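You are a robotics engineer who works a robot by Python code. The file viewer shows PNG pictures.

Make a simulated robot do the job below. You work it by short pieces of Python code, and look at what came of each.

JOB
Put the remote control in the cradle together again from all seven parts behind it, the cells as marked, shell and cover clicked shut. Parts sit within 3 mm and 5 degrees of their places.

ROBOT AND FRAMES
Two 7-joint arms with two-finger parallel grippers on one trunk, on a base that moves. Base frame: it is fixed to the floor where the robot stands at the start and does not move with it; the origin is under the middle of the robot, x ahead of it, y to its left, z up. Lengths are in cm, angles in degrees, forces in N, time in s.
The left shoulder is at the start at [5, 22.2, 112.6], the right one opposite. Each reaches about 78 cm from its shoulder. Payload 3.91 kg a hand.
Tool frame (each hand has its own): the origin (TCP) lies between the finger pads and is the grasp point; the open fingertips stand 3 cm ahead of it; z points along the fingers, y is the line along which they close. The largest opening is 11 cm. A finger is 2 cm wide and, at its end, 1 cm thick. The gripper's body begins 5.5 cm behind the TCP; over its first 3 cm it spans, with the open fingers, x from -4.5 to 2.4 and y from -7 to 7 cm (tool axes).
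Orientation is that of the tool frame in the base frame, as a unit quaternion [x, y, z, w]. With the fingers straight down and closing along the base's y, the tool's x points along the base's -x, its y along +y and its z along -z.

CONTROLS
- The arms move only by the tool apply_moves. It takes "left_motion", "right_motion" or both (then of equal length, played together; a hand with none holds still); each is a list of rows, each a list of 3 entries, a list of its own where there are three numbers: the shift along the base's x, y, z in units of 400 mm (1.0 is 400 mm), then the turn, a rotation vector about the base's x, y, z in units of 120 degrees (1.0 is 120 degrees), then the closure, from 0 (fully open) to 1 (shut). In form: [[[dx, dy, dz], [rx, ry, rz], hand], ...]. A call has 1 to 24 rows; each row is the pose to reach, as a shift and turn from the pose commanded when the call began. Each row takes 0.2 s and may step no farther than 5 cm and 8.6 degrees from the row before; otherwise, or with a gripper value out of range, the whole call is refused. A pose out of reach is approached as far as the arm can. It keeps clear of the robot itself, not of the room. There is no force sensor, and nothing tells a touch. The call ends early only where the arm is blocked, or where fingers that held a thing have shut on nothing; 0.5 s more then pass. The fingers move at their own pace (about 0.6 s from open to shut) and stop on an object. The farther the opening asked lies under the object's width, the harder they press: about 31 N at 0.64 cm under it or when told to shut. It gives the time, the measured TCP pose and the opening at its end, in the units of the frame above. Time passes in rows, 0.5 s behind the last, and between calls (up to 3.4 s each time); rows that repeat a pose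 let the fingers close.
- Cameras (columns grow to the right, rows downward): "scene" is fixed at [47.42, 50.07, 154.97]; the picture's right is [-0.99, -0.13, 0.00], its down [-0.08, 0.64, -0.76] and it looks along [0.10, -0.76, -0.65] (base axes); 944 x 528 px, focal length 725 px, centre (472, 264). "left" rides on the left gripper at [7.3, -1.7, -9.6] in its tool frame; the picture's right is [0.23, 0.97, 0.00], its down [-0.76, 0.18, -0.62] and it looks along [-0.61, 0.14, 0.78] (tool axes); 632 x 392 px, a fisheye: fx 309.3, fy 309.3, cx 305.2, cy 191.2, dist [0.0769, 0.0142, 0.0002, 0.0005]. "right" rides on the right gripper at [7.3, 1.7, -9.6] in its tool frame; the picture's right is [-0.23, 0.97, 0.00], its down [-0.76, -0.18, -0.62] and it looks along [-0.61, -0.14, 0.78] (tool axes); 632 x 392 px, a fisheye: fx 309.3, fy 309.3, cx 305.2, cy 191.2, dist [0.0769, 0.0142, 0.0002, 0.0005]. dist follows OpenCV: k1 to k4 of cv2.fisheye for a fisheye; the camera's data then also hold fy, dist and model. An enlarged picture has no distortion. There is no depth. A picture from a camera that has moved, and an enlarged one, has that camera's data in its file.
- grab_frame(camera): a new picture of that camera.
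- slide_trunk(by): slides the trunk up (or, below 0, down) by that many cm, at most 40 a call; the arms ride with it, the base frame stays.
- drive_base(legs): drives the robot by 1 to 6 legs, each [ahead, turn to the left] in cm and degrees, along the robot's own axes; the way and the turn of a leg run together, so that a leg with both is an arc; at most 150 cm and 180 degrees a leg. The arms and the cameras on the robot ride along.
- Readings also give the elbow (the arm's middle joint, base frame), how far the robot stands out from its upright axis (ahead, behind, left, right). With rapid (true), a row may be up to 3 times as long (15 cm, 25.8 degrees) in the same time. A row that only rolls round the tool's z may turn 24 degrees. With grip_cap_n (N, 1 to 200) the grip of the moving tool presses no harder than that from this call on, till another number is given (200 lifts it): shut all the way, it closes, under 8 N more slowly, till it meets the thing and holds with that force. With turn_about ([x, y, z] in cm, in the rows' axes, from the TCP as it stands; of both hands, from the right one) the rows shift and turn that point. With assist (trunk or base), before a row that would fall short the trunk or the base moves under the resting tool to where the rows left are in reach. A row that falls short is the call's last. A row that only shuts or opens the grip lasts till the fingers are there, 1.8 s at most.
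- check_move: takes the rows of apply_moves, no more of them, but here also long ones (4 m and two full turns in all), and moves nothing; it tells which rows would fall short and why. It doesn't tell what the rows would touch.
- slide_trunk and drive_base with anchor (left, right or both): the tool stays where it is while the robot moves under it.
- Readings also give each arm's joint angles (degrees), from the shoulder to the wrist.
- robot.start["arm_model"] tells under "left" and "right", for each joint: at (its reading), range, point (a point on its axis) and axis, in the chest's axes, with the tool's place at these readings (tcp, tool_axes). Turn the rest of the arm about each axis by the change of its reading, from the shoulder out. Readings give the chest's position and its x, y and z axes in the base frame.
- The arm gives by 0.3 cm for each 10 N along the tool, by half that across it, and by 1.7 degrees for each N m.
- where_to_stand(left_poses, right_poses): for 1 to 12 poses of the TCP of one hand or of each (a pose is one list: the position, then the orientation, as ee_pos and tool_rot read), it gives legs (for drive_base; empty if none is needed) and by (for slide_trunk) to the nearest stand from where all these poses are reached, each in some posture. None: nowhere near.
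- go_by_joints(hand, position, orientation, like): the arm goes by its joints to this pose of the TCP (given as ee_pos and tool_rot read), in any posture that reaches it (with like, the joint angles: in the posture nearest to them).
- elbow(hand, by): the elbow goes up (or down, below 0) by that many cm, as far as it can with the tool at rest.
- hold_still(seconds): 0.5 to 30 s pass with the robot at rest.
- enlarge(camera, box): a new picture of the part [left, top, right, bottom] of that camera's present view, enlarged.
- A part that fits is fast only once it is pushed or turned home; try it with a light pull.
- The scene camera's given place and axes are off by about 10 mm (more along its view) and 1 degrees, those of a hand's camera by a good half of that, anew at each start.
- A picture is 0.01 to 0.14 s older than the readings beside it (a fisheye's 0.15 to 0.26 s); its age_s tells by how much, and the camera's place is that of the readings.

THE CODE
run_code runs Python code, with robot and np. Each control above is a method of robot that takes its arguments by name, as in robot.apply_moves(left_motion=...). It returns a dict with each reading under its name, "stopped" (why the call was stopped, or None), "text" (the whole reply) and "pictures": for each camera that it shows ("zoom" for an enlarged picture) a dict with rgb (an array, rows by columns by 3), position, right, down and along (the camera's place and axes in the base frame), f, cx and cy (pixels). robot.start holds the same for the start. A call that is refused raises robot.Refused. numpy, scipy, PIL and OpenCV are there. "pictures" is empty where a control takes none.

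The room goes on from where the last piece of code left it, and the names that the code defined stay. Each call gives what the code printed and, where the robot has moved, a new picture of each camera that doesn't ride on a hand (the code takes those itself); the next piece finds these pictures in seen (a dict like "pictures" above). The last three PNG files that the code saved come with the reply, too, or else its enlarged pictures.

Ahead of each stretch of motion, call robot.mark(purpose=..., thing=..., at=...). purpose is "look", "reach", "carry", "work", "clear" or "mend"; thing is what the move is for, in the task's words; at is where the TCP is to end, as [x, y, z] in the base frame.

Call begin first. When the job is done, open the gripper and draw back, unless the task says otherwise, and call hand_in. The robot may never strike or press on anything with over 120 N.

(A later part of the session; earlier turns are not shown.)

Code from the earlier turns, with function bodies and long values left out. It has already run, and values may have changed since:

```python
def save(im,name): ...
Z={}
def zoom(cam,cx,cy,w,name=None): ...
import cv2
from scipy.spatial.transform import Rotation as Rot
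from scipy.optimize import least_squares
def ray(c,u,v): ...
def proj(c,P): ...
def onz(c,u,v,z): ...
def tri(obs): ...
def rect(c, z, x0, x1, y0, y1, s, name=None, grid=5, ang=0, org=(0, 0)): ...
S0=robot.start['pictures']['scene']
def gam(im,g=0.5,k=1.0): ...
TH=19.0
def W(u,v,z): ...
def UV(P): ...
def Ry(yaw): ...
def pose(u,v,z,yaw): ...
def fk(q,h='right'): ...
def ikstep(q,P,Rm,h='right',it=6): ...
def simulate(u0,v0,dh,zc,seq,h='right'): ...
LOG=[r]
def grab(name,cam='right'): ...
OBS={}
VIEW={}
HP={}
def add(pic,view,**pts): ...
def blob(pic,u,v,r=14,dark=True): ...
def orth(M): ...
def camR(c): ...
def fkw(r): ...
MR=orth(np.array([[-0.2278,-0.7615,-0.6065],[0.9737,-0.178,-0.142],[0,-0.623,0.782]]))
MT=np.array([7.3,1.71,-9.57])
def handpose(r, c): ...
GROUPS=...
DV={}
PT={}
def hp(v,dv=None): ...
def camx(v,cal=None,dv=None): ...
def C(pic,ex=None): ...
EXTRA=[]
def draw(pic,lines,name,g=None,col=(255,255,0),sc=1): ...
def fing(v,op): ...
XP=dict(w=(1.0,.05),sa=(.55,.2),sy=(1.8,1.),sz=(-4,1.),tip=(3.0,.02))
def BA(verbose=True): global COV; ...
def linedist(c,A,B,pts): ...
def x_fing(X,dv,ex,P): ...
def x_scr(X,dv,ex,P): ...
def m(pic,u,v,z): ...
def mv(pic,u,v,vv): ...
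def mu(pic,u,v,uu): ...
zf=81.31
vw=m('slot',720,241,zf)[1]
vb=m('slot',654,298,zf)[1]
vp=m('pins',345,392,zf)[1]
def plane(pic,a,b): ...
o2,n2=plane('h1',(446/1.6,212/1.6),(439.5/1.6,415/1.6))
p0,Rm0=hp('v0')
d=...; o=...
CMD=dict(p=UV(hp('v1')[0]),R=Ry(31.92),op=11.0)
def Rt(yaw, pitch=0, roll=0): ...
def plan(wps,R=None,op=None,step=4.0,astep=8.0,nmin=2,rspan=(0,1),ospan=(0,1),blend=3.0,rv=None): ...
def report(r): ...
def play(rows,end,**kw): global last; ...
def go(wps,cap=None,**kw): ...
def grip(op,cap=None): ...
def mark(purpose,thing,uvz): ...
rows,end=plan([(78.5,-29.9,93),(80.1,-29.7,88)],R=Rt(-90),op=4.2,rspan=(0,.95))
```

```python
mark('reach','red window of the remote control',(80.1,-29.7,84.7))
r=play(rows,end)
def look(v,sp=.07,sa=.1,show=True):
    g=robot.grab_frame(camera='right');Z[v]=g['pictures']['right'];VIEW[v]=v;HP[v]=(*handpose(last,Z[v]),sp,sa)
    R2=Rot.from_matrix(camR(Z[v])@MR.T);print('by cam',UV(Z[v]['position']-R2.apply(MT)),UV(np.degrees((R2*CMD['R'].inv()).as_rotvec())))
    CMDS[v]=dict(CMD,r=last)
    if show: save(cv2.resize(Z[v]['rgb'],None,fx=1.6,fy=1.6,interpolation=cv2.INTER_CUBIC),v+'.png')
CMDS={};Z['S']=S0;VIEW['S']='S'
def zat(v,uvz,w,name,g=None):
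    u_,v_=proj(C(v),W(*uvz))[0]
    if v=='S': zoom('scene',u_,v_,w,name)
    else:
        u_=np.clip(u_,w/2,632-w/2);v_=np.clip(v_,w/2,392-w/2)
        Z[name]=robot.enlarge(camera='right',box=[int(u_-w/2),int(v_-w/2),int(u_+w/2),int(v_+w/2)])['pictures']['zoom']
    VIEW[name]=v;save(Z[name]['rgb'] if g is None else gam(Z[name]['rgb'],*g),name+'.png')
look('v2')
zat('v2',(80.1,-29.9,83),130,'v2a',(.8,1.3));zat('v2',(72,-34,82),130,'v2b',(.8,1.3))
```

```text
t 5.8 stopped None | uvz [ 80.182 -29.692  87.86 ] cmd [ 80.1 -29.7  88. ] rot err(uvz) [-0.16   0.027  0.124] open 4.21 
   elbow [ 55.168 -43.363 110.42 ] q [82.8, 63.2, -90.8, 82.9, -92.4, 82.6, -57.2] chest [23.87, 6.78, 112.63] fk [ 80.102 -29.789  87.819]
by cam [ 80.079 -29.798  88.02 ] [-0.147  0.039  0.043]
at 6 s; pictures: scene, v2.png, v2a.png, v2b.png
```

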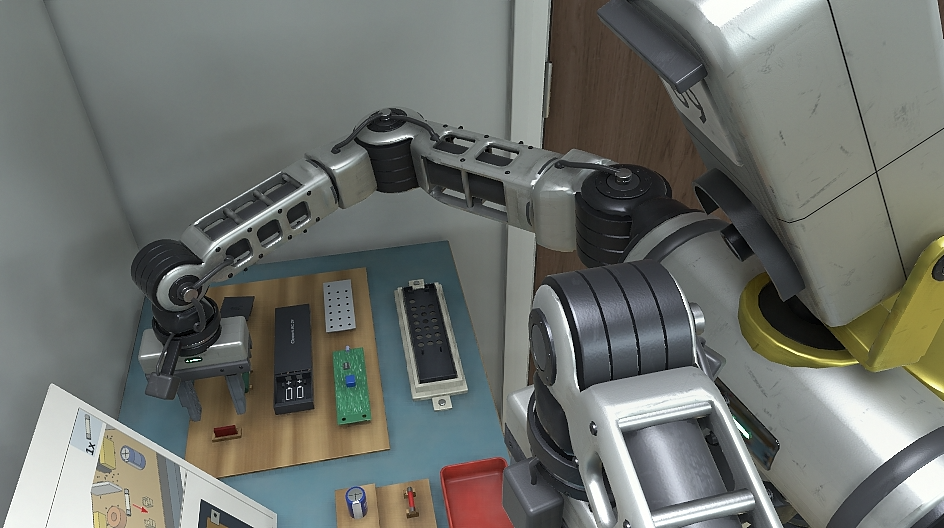

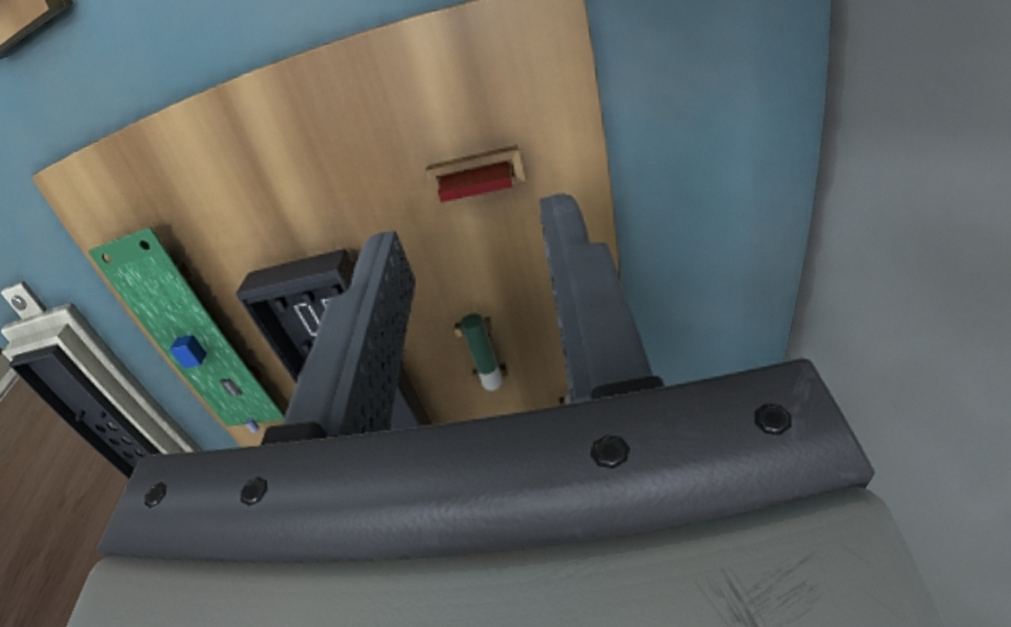

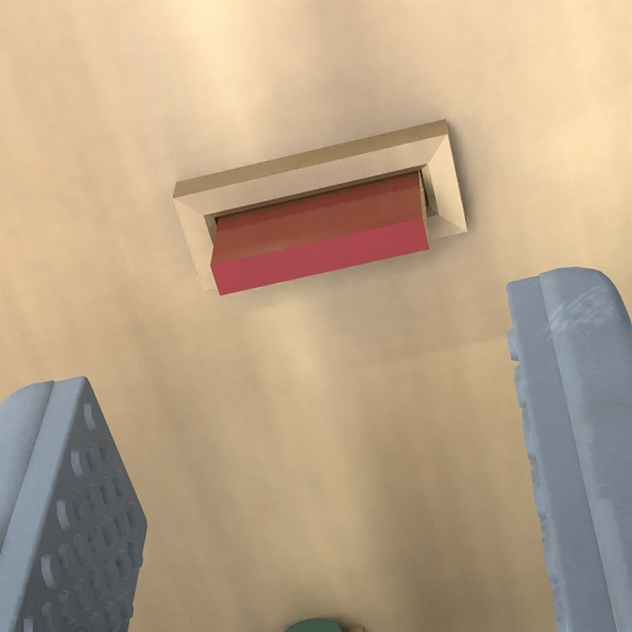

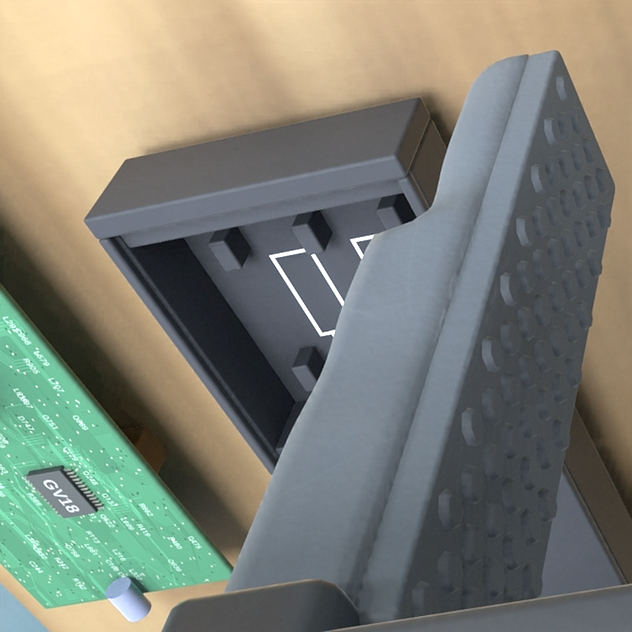

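```python
zat('v2',(64,-28,82),90,'v2c',(.8,1.3));zat('v2',(54,-32,81.5),60,'v2d',(.8,1.3));zat('S',(80.1,-29.7,84),130,'s2a',(.8,1.4))
for n in('v2a','v2b','v2c','v2d'):
    print(n,{k:np.round(proj(C(n),PT[k])[0]).tolist() for k in PT if (np.abs(proj(C(n),PT[k])[0]-316)<316).all()})
```

```text
v2a {'wh_npb': [164.0, 179.0], 'wh_fpb': [437.0, 115.0], 'wh_np': [158.0, 196.0], 'wh_fp': [438.0, 130.0]}
v2b {'p_fn': [219.0, 587.0], 'p_nn': [26.0, 618.0], 's_fp': [380.0, 159.0], 's_np': [62.0, 223.0], 's_fc': [530.0, 437.0], 's_nc': [257.0, 483.0], 'plus_f': [433.0, 367.0], 'plus_n': [356.0, 381.0], 'mk_f': [378.0, 236.0], 'mk_n': [254.0, 260.0], 's_npb': [105.0, 162.0], 's_fpb': [405.0, 99.0]}
v2c {'p_np': [228.0, 317.0], 'p_fp': [479.0, 255.0], 'ph_f': [464.0, 306.0], 'ph_n': [313.0, 343.0]}
v2d {'scr_p': [167.0, 128.0]}
at 6 s; pictures: v2c.png, v2d.png, s2a.png
```

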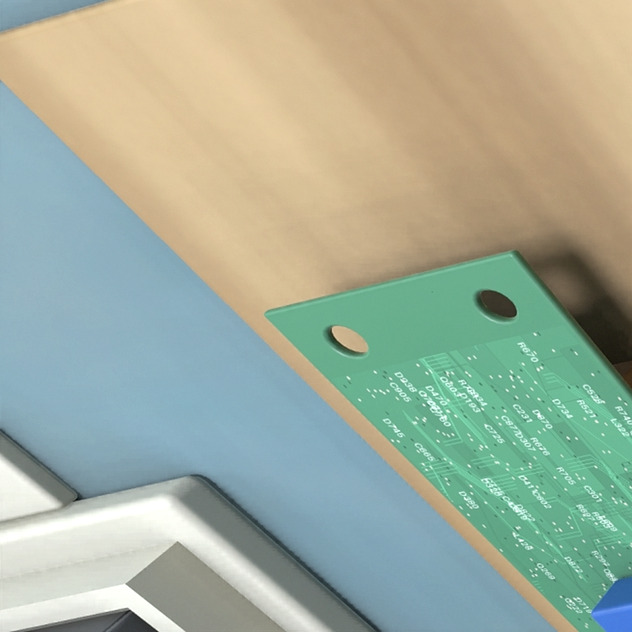

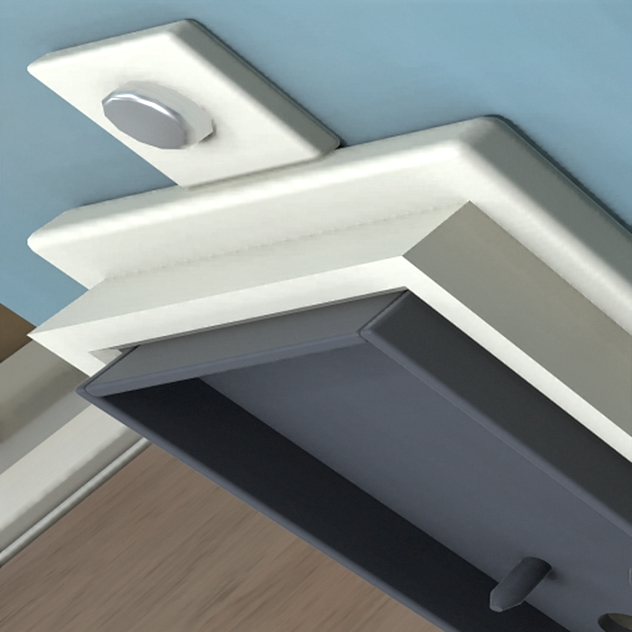

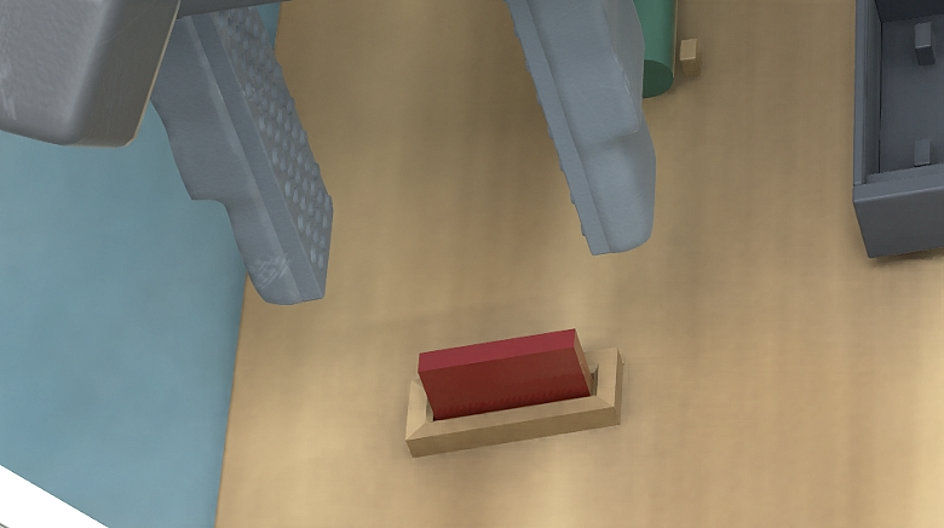

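```python
add('v2a','v2',wh_npb=(176,182),wh_fpb=(446,119),wh_np=(172,199),wh_fp=(448,133),wh_fn=(467,233),w_np=(210,264),w_fp=(424,217),w_fn=(429,249),w_nn=(220,296))
add('win2','S',wh_fn=(245,255),w_fn=(264,198),w_nn=(601,144),w_np=(599,183),w_fp=(261,238))
GROUPS[-1].append('wh_fn');GROUPS+=[['w_fn','w_nn','w_np','w_fp'],['f_fn','f_nn','f_fp','f_np'],['k_fn','k_nn','k_fp','k_np']]
add('v2b','v2',s_np=(83,222),s_fp=(395,157),s_npb=(126,159),s_fpb=(421,96),mk_n=(270,256),p_nn=(44,608))
add('v2c','v2',p_np=(264,315),p_fp=(512,254),ph_f=(496,305),ph_n=(347,341))
add('v2d','v2',scr_p=(144,119),k_np=(27,335),k_fp=(402,257),f_np=(76,392),f_fp=(370,331),pin_f=(495,607))
add('pins','S',pin_f=(340,327),h6f=(315,248));OBS['f_fn']=OBS['f_fn'][:1]
XP['pad']=(.02,.04);XP['wc']=(.96,.05)
FC=[('v2a','v2',-2.1,1,(85,376)),('v2a','v2',2.1,1,(506,283)),('v2a','v2',-2.1,-1,(147,521)),('s2a','v2',2.1,1,(324,298)),('s2a','v2',-2.1,1,(592,255)),('s2a','v2',2.1,-1,(333,203)),
    ('f1a','v1',-5.5,1,(377,137)),('f1a','v1',-5.5,-1,(497,342)),('f1b','v1',5.5,1,(114.5,162))]
def x_corner(X,dv,ex,P):
    out=[]
    for pic,v,y,k,uv in FC:
        p,R=hp(v,dv);c=C(pic,ex[VIEW[pic]])
        out+=list((proj(c,p+R@np.array([k*X['wc'],y+np.sign(y)*X['pad'],X['tip']]))[0]-uv)/1.8)
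    return out
EXTRA[:]=[x_corner,x_scr]
def handpose(r,c):
    R1=Rot.from_quat(r['right_tool_rot']);p1=np.array(r['right_ee_pos'])
    R2=Rot.from_matrix(camR(c)@MR.T);p2=np.array(c['position'])-R2.apply(MT)
    return .4*p1+.4*p2+.2*fkw(r)[0],Rot.concatenate([R1,R2]).mean()
HP['v2']=(*handpose(last,Z['v2']),.06,.07)
BA()
```

```text
resid shell2 s_np [-0.876 -3.722]
x_corner [ 1.2 -0.5  0.2  0.1  0.6  0.7  0.6 -2.4  1.3 -2.4  0.7  0.6 -0.4 -0.7  0.  -0.2  0.3 -0.2]
x_scr [ 0.1  0.   0.2 -0.3 -0.   0.2 -0.5  0.3]
cost 41.9 n 181 
S [-0.426  0.25   0.203 -0.586 -0.423  0.13 ] [0.181 0.159 0.209 0.094 0.09  0.106] 
M [ 0.265  0.53  -0.233 -0.011 -0.497  0.47 ] [0.034 0.029 0.045 0.088 0.097 0.09 ] 
pt sd [0.099 0.144 0.116] {'w': 1.0, 'sa': 0.55, 'sy': 1.047, 'sz': -4.181, 'tip': 3.001, 'pad': 0.08, 'wc': 0.961}
v0 [ 0.024 -0.09   0.046  0.239  0.018  0.064]
v1 [-0.03  -0.058 -0.08  -0.054  0.012 -0.059]
v2 [ 0.004  0.032  0.047 -0.034  0.016 -0.001]
m_fn [ 66.998 -55.736  81.191]
m_nn [ 62.786 -55.733  81.191]
m_np [ 62.804 -44.718  81.191]
m_fp [ 67.038 -44.778  81.191]
s_fn [ 74.095 -50.131  82.326]
s_nn [ 69.139 -50.075  82.326]
d0f [ 66.199 -54.801  81.191]
d1f [ 66.202 -53.115  81.191]
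d1n [ 63.62  -53.109  81.191]
d6f [ 66.223 -45.666  81.191]
d6n [ 63.638 -45.662  81.191]
d3m [ 64.919 -50.133  81.191]
p_fn [ 66.358 -40.358  81.474]
p_nn [ 62.111 -40.356  81.475]
p_np [ 62.15  -27.574  81.474]
p_fp [ 66.379 -27.566  81.473]
ph_f [ 65.569 -28.22   81.475]
ph_n [ 62.975 -28.231  81.474]
s_fp [ 74.184 -31.246  82.327]
s_np [ 69.236 -31.227  82.323]
s_fc [ 74.161 -37.025  82.324]
s_nc [ 69.203 -36.989  82.326]
plus_f [ 72.462 -36.274  80.97 ]
plus_n [ 71.017 -36.268  80.97 ]
mk_f [ 72.786 -33.405  80.968]
mk_n [ 70.627 -33.4    80.967]
c_fn [ 81.737 -55.023  81.605]
c_nn [ 77.288 -54.295  81.607]
c_np [ 78.108 -49.102  81.607]
c_fp [ 82.566 -49.838  81.606]
b_fn [ 84.999 -59.167  80.422]
cell2p [ 82.087 -42.617  80.95 ]
cell1m [ 78.222 -36.157  80.95 ]
s_npb [ 69.255 -31.222  80.768]
s_fpb [ 74.198 -31.244  80.769]
b_np [ 60.347 -23.411  80.422]
b_nn [ 60.111 -59.057  80.422]
scr_n [ 52.733 -53.558  80.59 ]
h0f [ 54.042 -48.39   81.498]
h1f [ 54.045 -46.719  81.498]
scr_p [ 52.811 -29.189  80.593]
h6f [ 54.075 -39.218  81.498]
wh_npb [ 78.464 -28.754  80.42 ]
wh_fpb [ 81.94  -28.766  80.423]
wh_np [ 78.449 -28.768  80.894]
wh_fp [ 81.938 -28.766  80.894]
f_fn [ 55.204 -50.842  82.39 ]
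f_nn [ 50.261 -50.838  82.39 ]
k_fn [ 55.875 -51.535  81.824]
k_nn [ 49.591 -51.499  81.823]
f_fp [ 55.265 -31.953  82.393]
f_np [ 50.325 -31.953  82.387]
k_fp [ 55.94  -31.276  81.826]
k_np [ 49.656 -31.275  81.824]
wh_fn [ 81.939 -30.073  80.895]
w_np [ 78.902 -29.205  82.095]
w_fp [ 81.496 -29.207  82.093]
w_fn [ 81.492 -29.605  82.095]
w_nn [ 78.905 -29.61   82.093]
pin_f [ 54.205 -36.069  83.717]
at 6 s; pictures: none, as the robot has not moved
```

```python
del OBS['pin_f'];del PT['pin_f']
add('pins','S',pin_n=(631,284));add('v2d','v2',pin_n=(495,607))
add('shell2','S',s_np=(668,388))
BA()
```

```text
x_corner [ 0.9 -0.3  0.2  0.   0.4  0.7  0.3 -2.6  1.1 -2.6  0.5  0.6 -0.3 -0.5  0.1 -0.2 -0.  -0.5]
x_scr [ 0.1  0.1  0.2 -0.3  0.1  0.1 -0.4  0.2]
cost 33.8 n 181 
S [-0.553  0.319  0.244 -0.597 -0.482  0.146] [0.18  0.155 0.205 0.091 0.089 0.105] 
M [ 0.264  0.555 -0.247  0.038 -0.478  0.534] [0.033 0.029 0.044 0.087 0.094 0.089] 
pt sd [0.1   0.143 0.116] {'w': 1.0, 'sa': 0.548, 'sy': 1.295, 'sz': -4.427, 'tip': 3.001, 'pad': 0.085, 'wc': 0.96}
v0 [ 0.01  -0.03   0.025  0.212 -0.022  0.069]
v1 [-0.033 -0.029 -0.06  -0.037  0.03  -0.042]
v2 [ 0.025  0.023  0.04  -0.025  0.01  -0.009]
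m_fn [ 67.017 -55.958  81.043]
m_nn [ 62.786 -55.955  81.042]
m_np [ 62.808 -44.88   81.043]
m_fp [ 67.059 -44.943  81.042]
s_fn [ 74.097 -50.186  82.315]
s_nn [ 69.137 -50.126  82.315]
d0f [ 66.214 -55.017  81.042]
d1f [ 66.218 -53.322  81.042]
d1n [ 63.624 -53.316  81.042]
d6f [ 66.24  -45.835  81.042]
d6n [ 63.645 -45.83   81.042]
d3m [ 64.93  -50.324  81.042]
p_fn [ 66.35  -40.38   81.467]
p_nn [ 62.093 -40.369  81.469]
p_np [ 62.138 -27.568  81.467]
p_fp [ 66.374 -27.565  81.466]
ph_f [ 65.563 -28.219  81.468]
ph_n [ 62.964 -28.227  81.467]
s_fp [ 74.189 -31.259  82.316]
s_np [ 69.232 -31.242  82.314]
s_fc [ 74.166 -37.049  82.312]
s_nc [ 69.201 -37.01   82.315]
plus_f [ 72.466 -36.298  80.954]
plus_n [ 71.019 -36.291  80.954]
mk_f [ 72.79  -33.424  80.952]
mk_n [ 70.627 -33.414  80.953]
c_fn [ 81.782 -55.155  81.538]
c_nn [ 77.32  -54.422  81.539]
c_np [ 78.141 -49.211  81.539]
c_fp [ 82.611 -49.952  81.539]
b_fn [ 85.029 -59.265  80.397]
cell2p [ 82.117 -42.679  80.913]
cell1m [ 78.243 -36.2    80.913]
s_npb [ 69.252 -31.23   80.756]
s_fpb [ 74.204 -31.256  80.756]
b_np [ 60.335 -23.411  80.397]
b_nn [ 60.106 -59.141  80.397]
scr_n [ 52.722 -53.569  80.598]
h0f [ 54.029 -48.381  81.521]
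h1f [ 54.032 -46.707  81.521]
scr_p [ 52.794 -29.171  80.6  ]
h6f [ 54.061 -39.199  81.521]
wh_npb [ 78.478 -28.771  80.397]
wh_fpb [ 81.96  -28.786  80.399]
wh_np [ 78.463 -28.783  80.875]
wh_fp [ 81.958 -28.784  80.874]
f_fn [ 55.191 -50.855  82.398]
f_nn [ 50.245 -50.845  82.399]
k_fn [ 55.863 -51.549  81.832]
k_nn [ 49.574 -51.507  81.832]
f_fp [ 55.249 -31.941  82.4  ]
f_np [ 50.304 -31.935  82.396]
k_fp [ 55.924 -31.264  81.833]
k_np [ 49.635 -31.256  81.833]
wh_fn [ 81.959 -30.092  80.875]
w_np [ 78.916 -29.224  82.073]
w_fp [ 81.515 -29.228  82.071]
w_fn [ 81.51  -29.626  82.073]
w_nn [ 78.918 -29.629  82.072]
pin_n [ 51.473 -37.374  82.355]
at 6 s; pictures: none, as the robot has not moved
```

```python
def est(v):
    p,R=hp(v);return UV(p),UV(np.degrees((Rot.from_matrix(R)*Rt(-90).inv()).as_rotvec()))
def off(v): return est(v)[0]-CMDS[v]['p']
print(est('v2'),off('v2'))
tg=np.array([80.21,-29.45,84.47])
mark('reach','red window of the remote control',tg)
go([tg-off('v2')],step=1.5)
grip(0,cap=12)
look('v3',show=False);zat('v3',(80.2,-29.5,82),130,'v3a',(.8,1.3));zat('S',(80.2,-29.5,82),80,'s3a',(.8,1.4))
```

```text
(array([ 80.155, -29.74 ,  87.956]), array([-0.174,  0.05 ,  0.074])) [ 0.055 -0.04  -0.044]
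t 7.0 stopped None | uvz [ 80.249 -29.589  84.41 ] cmd [ 80.155 -29.41   84.514] rot err(uvz) [-0.067  0.093  0.058] open 4.21 
   elbow [ 55.596 -42.95  109.46 ] q [79.0, 61.8, -91.7, 81.2, -93.5, 78.1, -57.2] chest [23.87, 6.79, 112.63] fk [ 80.136 -29.53   84.421]
t 8.4 stopped None | uvz [ 80.249 -29.589  84.4  ] cmd [ 80.155 -29.41   84.514] rot err(uvz) [-0.067  0.093  0.058] open 2.55 
   elbow [ 55.596 -42.95  109.46 ] q [78.9, 61.8, -91.7, 81.2, -93.6, 78.1, -57.1] chest [23.87, 6.79, 112.63] fk [ 80.105 -29.568  84.347]
by cam [ 80.152 -29.53   84.452] [-0.161  0.047  0.062]
at 8 s; pictures: scene, v3a.png, s3a.png
```

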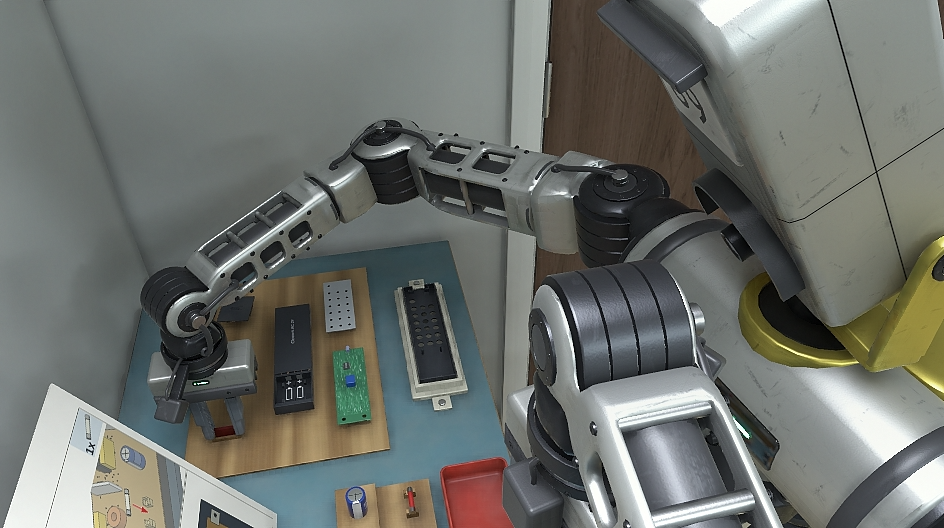

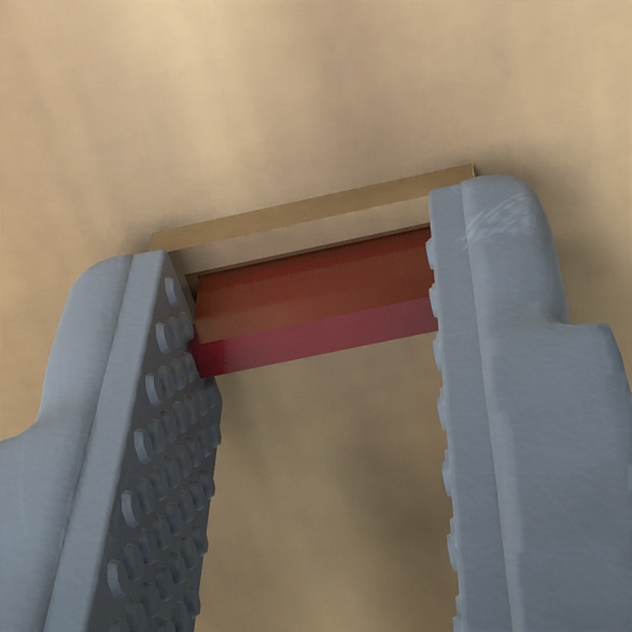

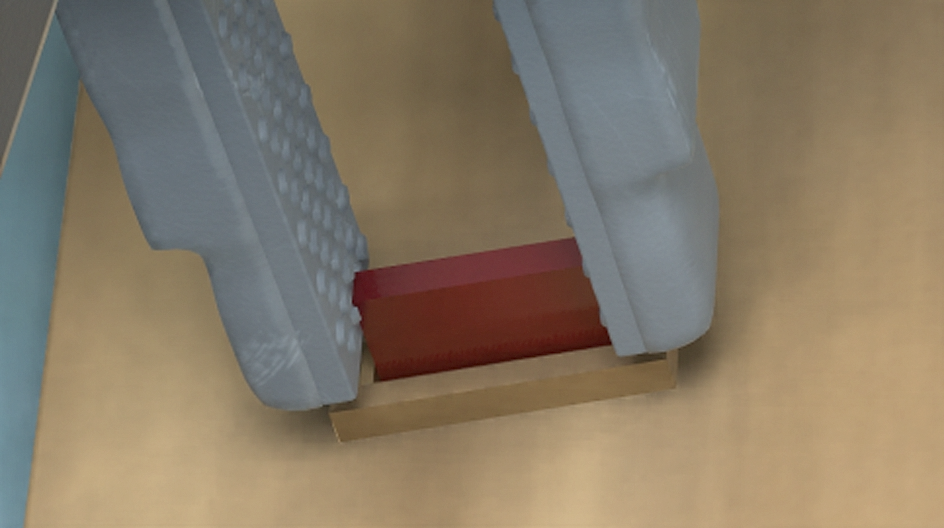

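```python
add('v3a','v3',wh_npb=(152,233),wh_fpb=(473,163))
FC+=[('v3a','v3',-1.275,1,(166,249)),('v3a','v3',1.275,1,(428.5,192)),('s3a','v3',1.275,1,(356,400)),('s3a','v3',-1.275,1,(616,356))]
mark('carry','red window of the remote control',(52.72,-50.4,85.55))
p=CMD['p']
rows,end=plan([p+[0,0,6],(52.7,-50.35,90.5),(52.7,-50.35,87.0)],blend=3.5,step=3.5)
print(len(rows),robot.check_move(right_motion=rows)['text'])
play(rows,end)
look('v4');zat('v4',(52.7,-50.4,82.6),130,'v4a',(.7,1.6));zat('S',(52.7,-50.4,82.6),80,'s4a',(.7,1.6))
```

```text
16 every row is in reach
t 12.1 stopped None | uvz [ 52.744 -50.281  86.85 ] cmd [ 52.7  -50.35  87.  ] rot err(uvz) [-0.067  0.093  0.058] open 2.54 
   elbow [ 25.217 -50.089 113.57 ] q [83.9, 126.0, -100.0, 116.6, -93.6, 75.1, -86.3] chest [24.02, 6.97, 112.16] fk [ 52.891 -50.143  86.947]
by cam [ 52.715 -50.397  86.993] [-0.169  0.051 -0.001]
at 12 s; pictures: scene, v4.png, v4a.png, s4a.png
```

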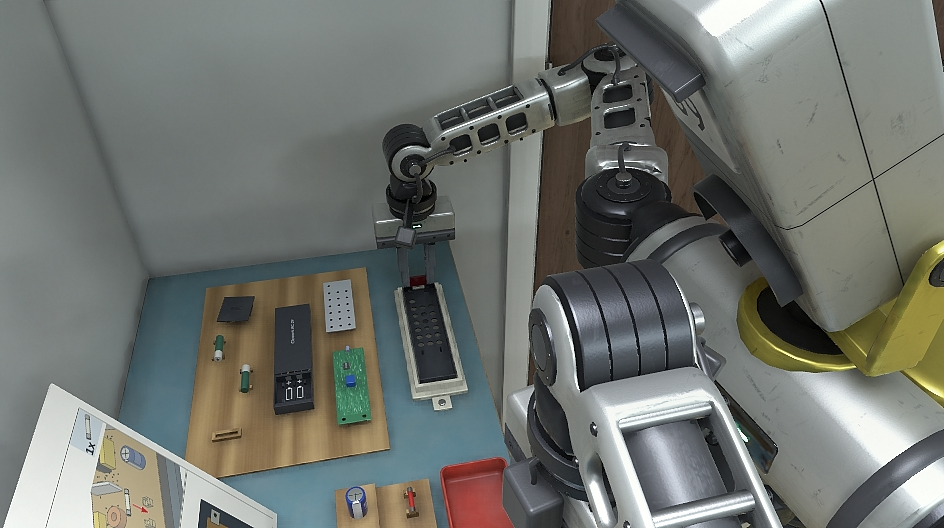

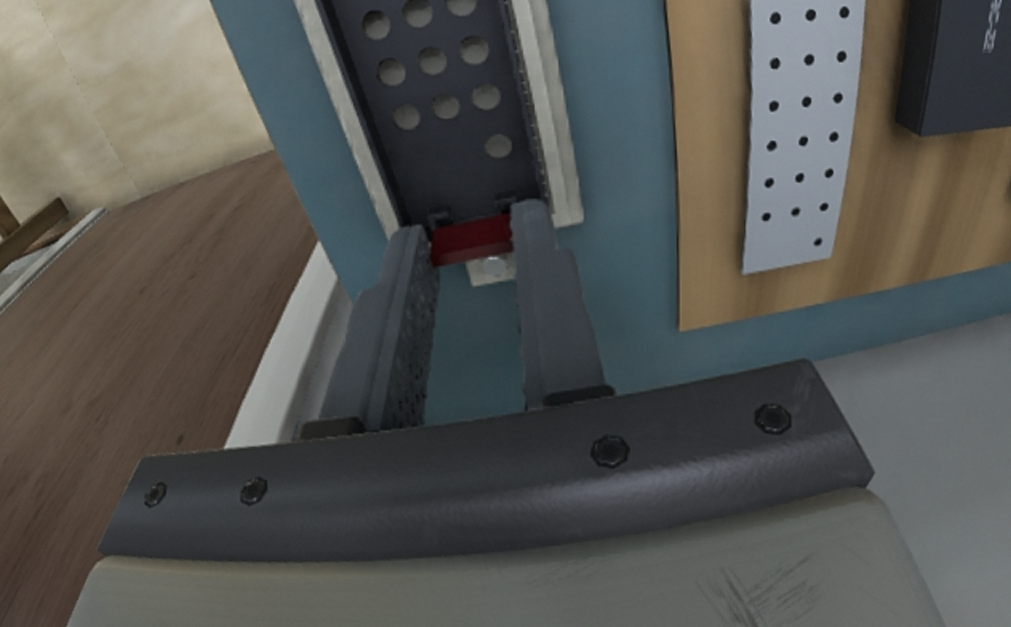

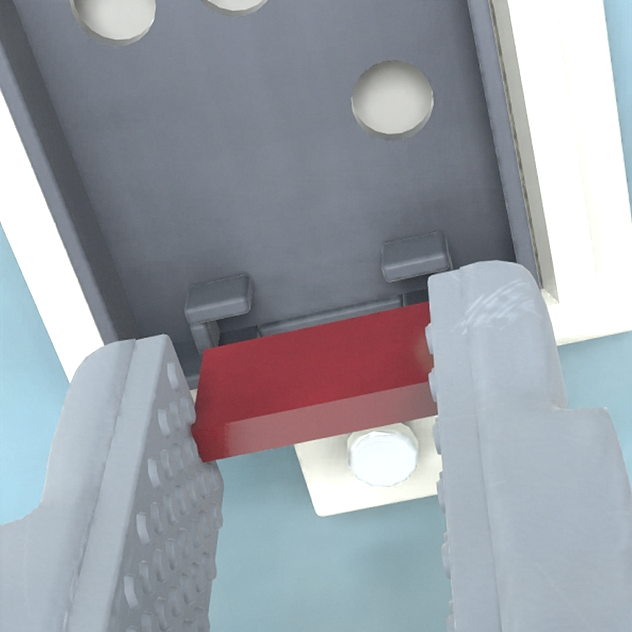

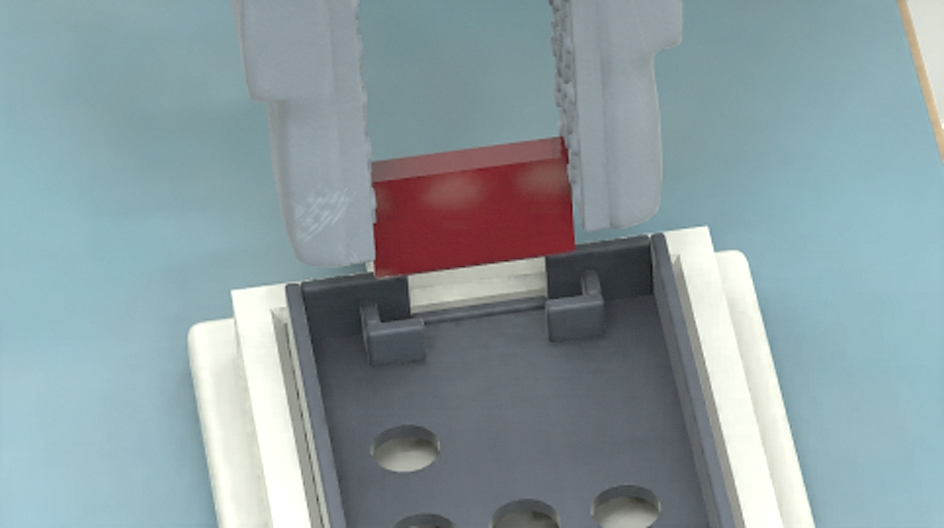

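```python
zat('v4',(52.7,-45.5,81.5),130,'v4b',(.8,1.3));zat('v4',(65,-52.5,81),140,'v4c');zat('v4',(70,-48,82),110,'v4d',(.7,1.6))
def pred(*ns):
    for n in ns:
        h,w=Z[n]['rgb'].shape[:2]
        print(n,{k:np.round(proj(C(n),PT[k])[0]).astype(int).tolist() for k in PT if (np.abs(proj(C(n),PT[k])[0]-[w/2,h/2])<[w/2,h/2]).all()})
pred('v4a','v4b','v4c','v4d')
```

```text
v4a {'scr_n': [384, 456], 'h0f': [394, 94], 'f_fn': [546, 310], 'f_nn': [128, 398], 'k_fn': [607, 326], 'k_nn': [101, 429]}
v4b {'h0f': [504, 465], 'h1f': [472, 325]}
v4c {'m_fn': [335, 487], 'm_nn': [119, 527], 'd0f': [303, 457], 'd1f': [324, 381], 'd1n': [178, 410], 'd3m': [285, 241]}
v4d {'m_fp': [161, 140], 's_fn': [546, 394], 's_nn': [230, 460], 'd6f': [87, 223], 'c_nn': [540, 560]}
at 12 s; pictures: v4b.png, v4c.png, v4d.png
```

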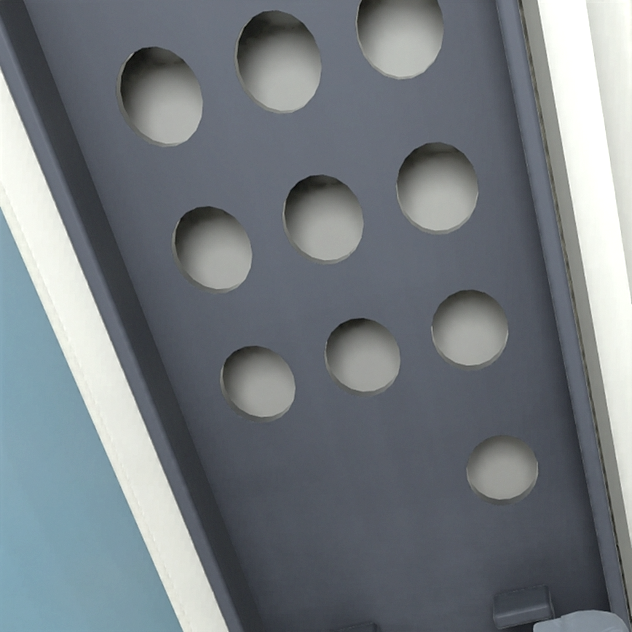

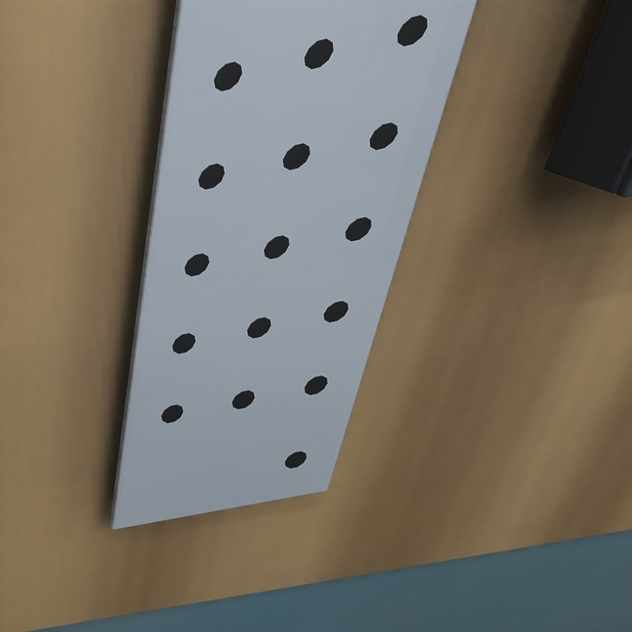

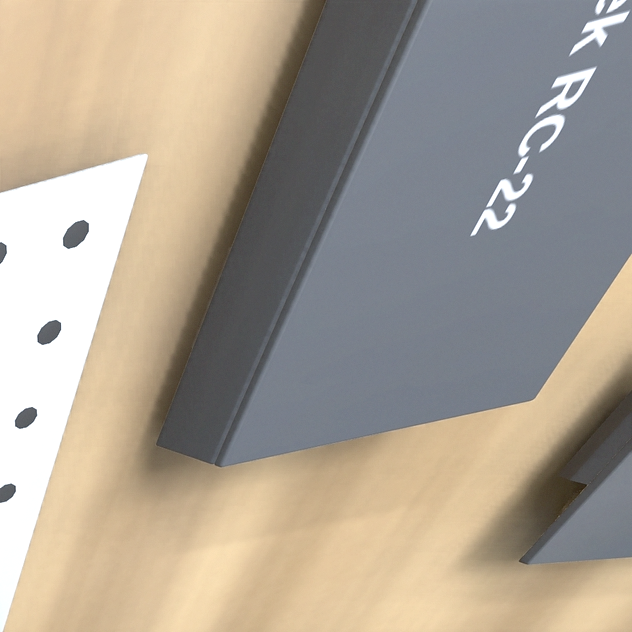

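```python
add('v4b','v4',h0f=(502,470.5),h1f=(469.5,331),h1n=(258,384),h2n=(212,250),h2f=(437.5,189.5))
add('cr_top','S',h1n=(543.5,278.5),h2n=(556,332),h2f=(418.5,351.5))
add('v4c','v4',m_nn=(114,529),m_fn=(327.5,490),**{k:blob('v4c',*p,r=20) for k,p in dict(d0f=(296,460),d1f=(316,385),d1n=(172,414),d3m=(277,247)).items()})
add('v4d','v4',m_fp=(148,154),d6f=blob('v4d',76,234,r=22),s_nn=(220,467),s_fn=(536,400),c_nn=(527,563))
add('v4a','v4',scr_n=(382,459))
FC+=[('v4a','v4',-1.27,1,(168,334)),('v4a','v4',1.27,1,(427.5,277)),('s4a','v4',1.27,1,(372,261)),('s4a','v4',-1.27,1,(586,232))]
BA(False)
print(est('v3'),est('v4'),off('v3'),off('v4'))
for k in('w_np','w_fp','w_nn','wh_npb','h0f','h1f','h1n','h6f','f_fn','f_nn','f_fp','f_np','k_fn','m_fn','m_nn','m_np','m_fp','d1f','d1n','d6f','d6n'):print(k,UV(PT[k]))
zf=PT['h0f'][2]
for n,p in dict(wallf=(258,303),walln=(720,241),brf0=(334,341),brf1=(410,333),brn0=(580,307),brn1=(654,298)).items(): print(n,m('slot',*p,zf))
for n,p in dict(brn0=(190,285),brn1=(250,272),brf1=(383,241),brf0=(443,229),wallfl_n=(240,330),wallfl_f=(415,291)).items(): print(n,m('v4a',*p,zf))
for n,p in dict(tn=(252,312),tn2=(206,322),tf=(386,283),tn3=(184,312)).items(): print(n,m('v4a',*p,zf+.58))
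dz=est('v4')[0][2]-est('v3')[0][2];zt=PT['w_np'][2]+dz;zb=PT['wh_npb'][2]+dz
print('held',m('v4a',205,350,zb),m('v4a',427,301,zb),m('v4a',193,427,zt),m('v4a',202,462,zt),m('v4a',436,416,zt))
print('held S',m('s4a',575,250,zb),m('s4a',377,277,zb),m('s4a',564,136,zt),m('s4a',372,162,zt))
```

```text
x_corner [ 1.1 -0.3 -0.1  0.1  0.5  0.7  0.2 -2.8  0.4 -2.7  0.4  0.5 -0.2 -0.3  0.2 -0.1 -0.3 -0.4 -0.2  0.1  0.6 -0.5 -0.4 -0.1  1.3  0.4  0.1 -0.1  0.4 -0.2  1.5
 -0.2 -0.7 -0.3]
x_scr [ 0.1  0.1  0.2 -0.3  0.   0.1 -0.4  0.2]
cost 42.5 n 232 
S [-0.619  0.281  0.32  -0.562 -0.501  0.155] [0.156 0.127 0.156 0.072 0.075 0.084] 
M [ 0.262  0.553 -0.236  0.025 -0.492  0.544] [0.025 0.022 0.033 0.07  0.085 0.074] 
pt sd [0.058 0.069 0.055] {'w': 1.0, 'sa': 0.548, 'sy': 1.366, 'sz': -4.497, 'tip': 3.001, 'pad': 0.08, 'wc': 0.959}
v0 [-0.025 -0.087  0.007  0.185 -0.008  0.075]
v1 [-0.048 -0.082 -0.054 -0.04   0.037 -0.048]
v2 [ 0.043 -0.019  0.028 -0.025  0.01  -0.012]
v3 [-0.009  0.083 -0.026  0.01   0.007 -0.008]
v4 [ 0.005  0.036  0.038 -0.004 -0.022 -0.011]
(array([ 80.2  , -29.48 ,  84.385]), array([-0.102,  0.073,  0.053])) (array([ 52.778, -50.268,  86.964]), array([-0.129,  0.053,  0.017])) [ 0.045 -0.07  -0.13 ] [ 0.078  0.082 -0.036]
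w_np [ 78.914 -29.285  82.029]
w_fp [ 81.517 -29.29   82.027]
w_nn [ 78.917 -29.691  82.027]
wh_npb [ 78.474 -28.835  80.347]
h0f [ 53.999 -48.444  81.481]
h1f [ 54.002 -46.756  81.482]
h1n [ 51.417 -46.738  81.486]
h6f [ 54.028 -39.256  81.481]
f_fn [ 55.161 -50.927  82.352]
f_nn [ 50.21  -50.914  82.353]
f_fp [ 55.216 -31.999  82.354]
f_np [ 50.265 -31.992  82.349]
k_fn [ 55.835 -51.622  81.785]
m_fn [ 67.008 -56.098  80.942]
m_nn [ 62.771 -56.092  80.942]
m_np [ 62.791 -45.003  80.942]
m_fp [ 67.043 -45.077  80.939]
d1f [ 66.207 -53.457  80.941]
d1n [ 63.609 -53.451  80.942]
d6f [ 66.229 -45.966  80.94 ]
d6n [ 63.629 -45.955  80.941]
wallf [ 54.867 -50.769  81.481]
walln [ 50.409 -50.74   81.481]
brf0 [ 54.229 -50.08   81.481]
brf1 [ 53.506 -50.044  81.481]
brn0 [ 51.866 -50.077  81.481]
brn1 [ 51.155 -50.059  81.481]
brn0 [ 51.184 -50.04   81.481]
brn1 [ 51.922 -50.045  81.481]
brf1 [ 53.532 -50.031  81.481]
brf0 [ 54.237 -50.049  81.481]
wallfl_n [ 51.584 -50.759  81.481]
wallfl_f [ 53.754 -50.749  81.481]
tn [ 51.918 -50.26   82.061]
tn2 [ 51.363 -50.258  82.061]
tf [ 53.504 -50.265  82.061]
tn3 [ 51.156 -50.073  82.061]
held [ 51.463 -50.143  82.927] [ 53.977 -50.133  82.927] [ 51.511 -50.059  84.609] [ 51.468 -50.491  84.609] [ 53.925 -50.513  84.609]
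held S [ 51.47  -50.169  82.927] [ 54.045 -50.174  82.927] [ 51.486 -50.475  84.609] [ 53.964 -50.476  84.609]
at 12 s; pictures: none, as the robot has not moved
```

```python
go([CMD['p']+[-.06,-.19,-.45]],step=.4)
look('v5',show=False);zat('v5',(52.7,-49.9,82.3),110,'v5a',(.7,1.6));zat('S',(52.7,-50.4,82.6),60,'s5a',(.7,1.6))
def box(u0,u1,v0,v1,z0,z1=None):
    L=[[W(u0,v0,z),W(u1,v0,z),W(u1,v1,z),W(u0,v1,z),W(u0,v0,z)] for z in([z0] if z1 is None else[z0,z1])]
    if z1 is not None: L+=[[W(u,v,z0),W(u,v,z1)] for u in(u0,u1) for v in(v0,v1)]
    return L
draw('s5a',box(51.36,54.04,-50.755,-50.26,82.06,82.48),'s5o',g=(.7,1.6));
```

```text
t 12.7 stopped None | uvz [ 52.703 -50.553  86.67 ] cmd [ 52.64 -50.54  86.55] rot err(uvz) [-0.067  0.093  0.058] open 2.54 
   elbow [ 24.929 -50.37  113.44 ] q [83.8, 125.9, -100.7, 115.9, -93.8, 74.3, -86.8] chest [24.02, 6.97, 112.16] fk [ 52.838 -50.473  86.569]
by cam [ 52.659 -50.626  86.611] [-0.063  0.097  0.034]
at 13 s; pictures: scene, v5a.png, s5a.png, s5o.png
```

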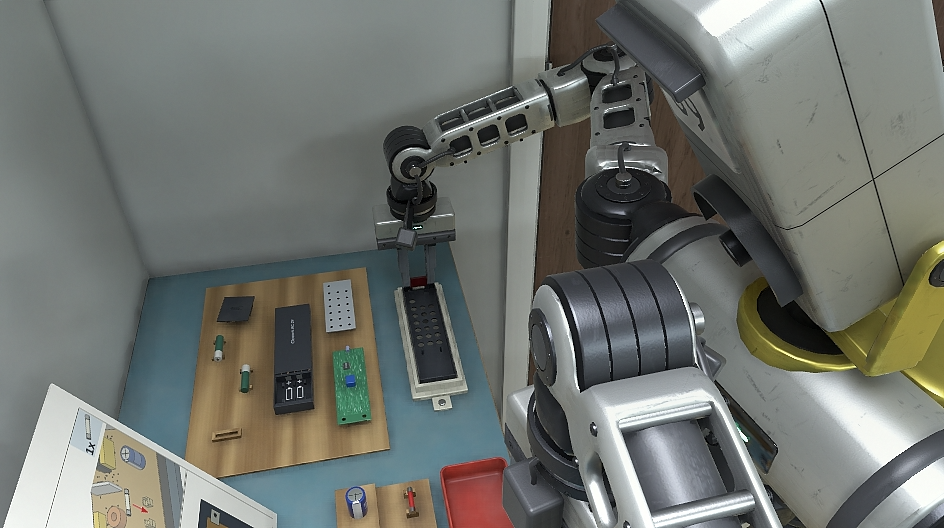

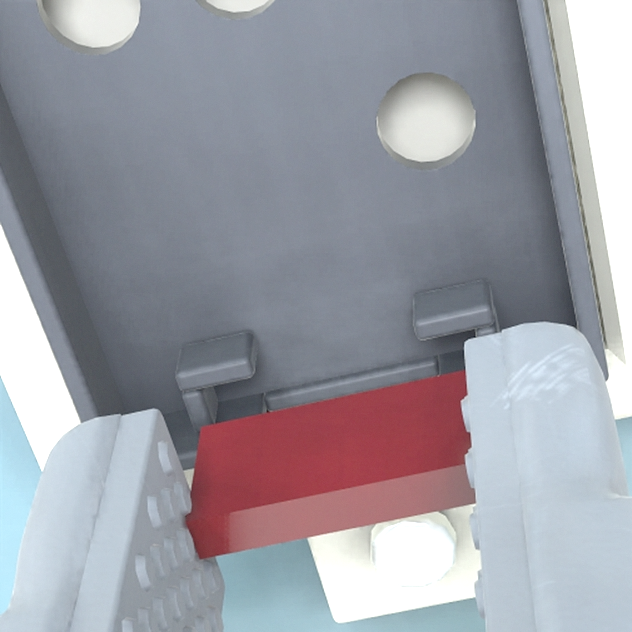

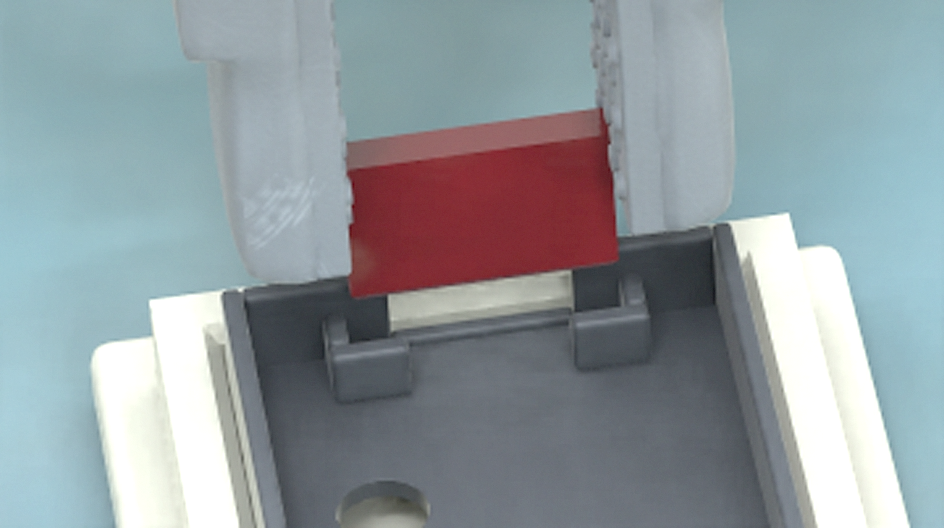

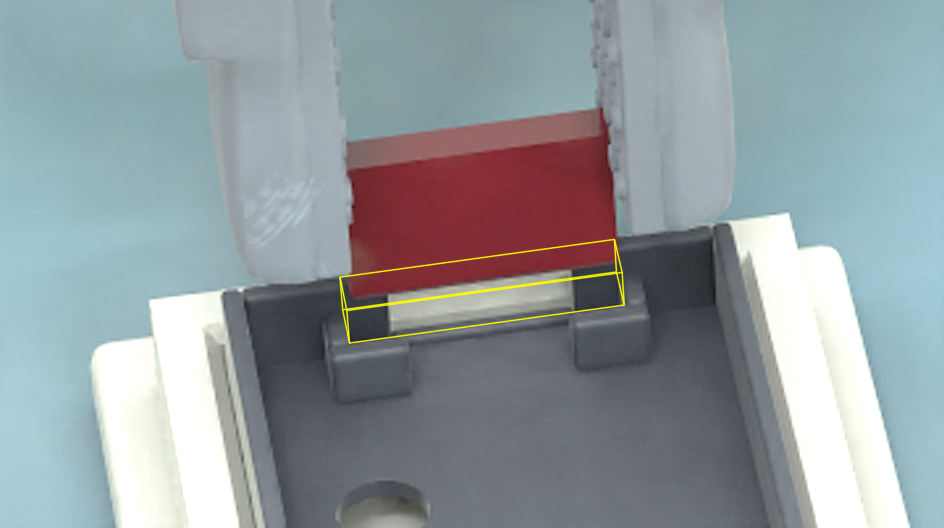

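```python
def pnp(v,obs,prior=None):
    # obs: (pic,u,v,world point)
    def f(d):
        ex=camx(v,None,{v:d});r=[d/np.repeat(HP[v][2:],3)]
        for pic,u_,v_,P in obs: r.append((proj(C(pic,ex),PT[P] if isinstance(P,str) else P)[0]-[u_,v_])/1.5)
        return np.concatenate(r)
    s=least_squares(f,np.zeros(6));DV[v]=s.x;print(v,'res',np.round(s.fun[6:]*1.5,1),'\n est',est(v),'off',off(v))
c4=C('v4a')
pnp('v5',[('v5a',426,121,'h0f'),('v5a',182,345,onz(c4,190,285,zf)),('v5a',255,330,onz(c4,250,272,zf)),('v5a',488,278,onz(c4,443,229,zf)),('v5a',412,553,'scr_n')])
for zb in(82.48,82.55):
    print(m('s5a',618,261,zb),m('s5a',354,298,zb),m('v5a',201,426,zb),m('v5a',464,370,zb))
print(UV(tri([(C('s5a'),618,261),(C('v5a'),201,426)])[0]),UV(tri([(C('s4a'),575,250),(C('v4a'),205,350)])[0]))
```

```text
v5 res [-0.2  0.7  0.3 -0.5 -0.4 -1.1 -0.7 -0.8  1.1  1.7] 
 est (array([ 52.699, -50.508,  86.62 ]), array([-0.084,  0.089,  0.064])) off [0.059 0.032 0.07 ]
[ 51.374 -50.435  82.48 ] [ 53.948 -50.426  82.48 ] [ 51.344 -50.421  82.48 ] [ 53.892 -50.429  82.48 ]
[ 51.383 -50.355  82.55 ] [ 53.954 -50.346  82.55 ] [ 51.363 -50.383  82.55 ] [ 53.898 -50.391  82.55 ]
[ 51.368 -50.393  82.523] [ 51.476 -50.119  82.972]
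at 13 s; pictures: none, as the robot has not moved
```

```python
p=CMD['p'];go([p+[.03,.04,-.15],p+[.03,.04,-1.08]],step=.4,blend=.1)
look('v6',show=False);zat('v6',(52.7,-49.9,82.3),110,'v6a',(.7,1.6));zat('S',(52.7,-50.4,82.6),60,'s6a',(.7,1.6))
```

```text
t 13.7 stopped None | uvz [ 52.7  -50.53  85.62] cmd [ 52.67 -50.5   85.47] rot err(uvz) [-0.16   0.027  0.058] open 2.54 
   elbow [ 25.39  -50.169 113.3  ] q [83.5, 125.1, -102.6, 115.3, -94.5, 72.3, -86.5] chest [24.0, 6.98, 112.17] fk [ 52.873 -50.458  85.562]
by cam [ 52.773 -50.643  85.628] [-0.218  0.018  0.131]
at 14 s; pictures: scene, v6a.png, s6a.png
```

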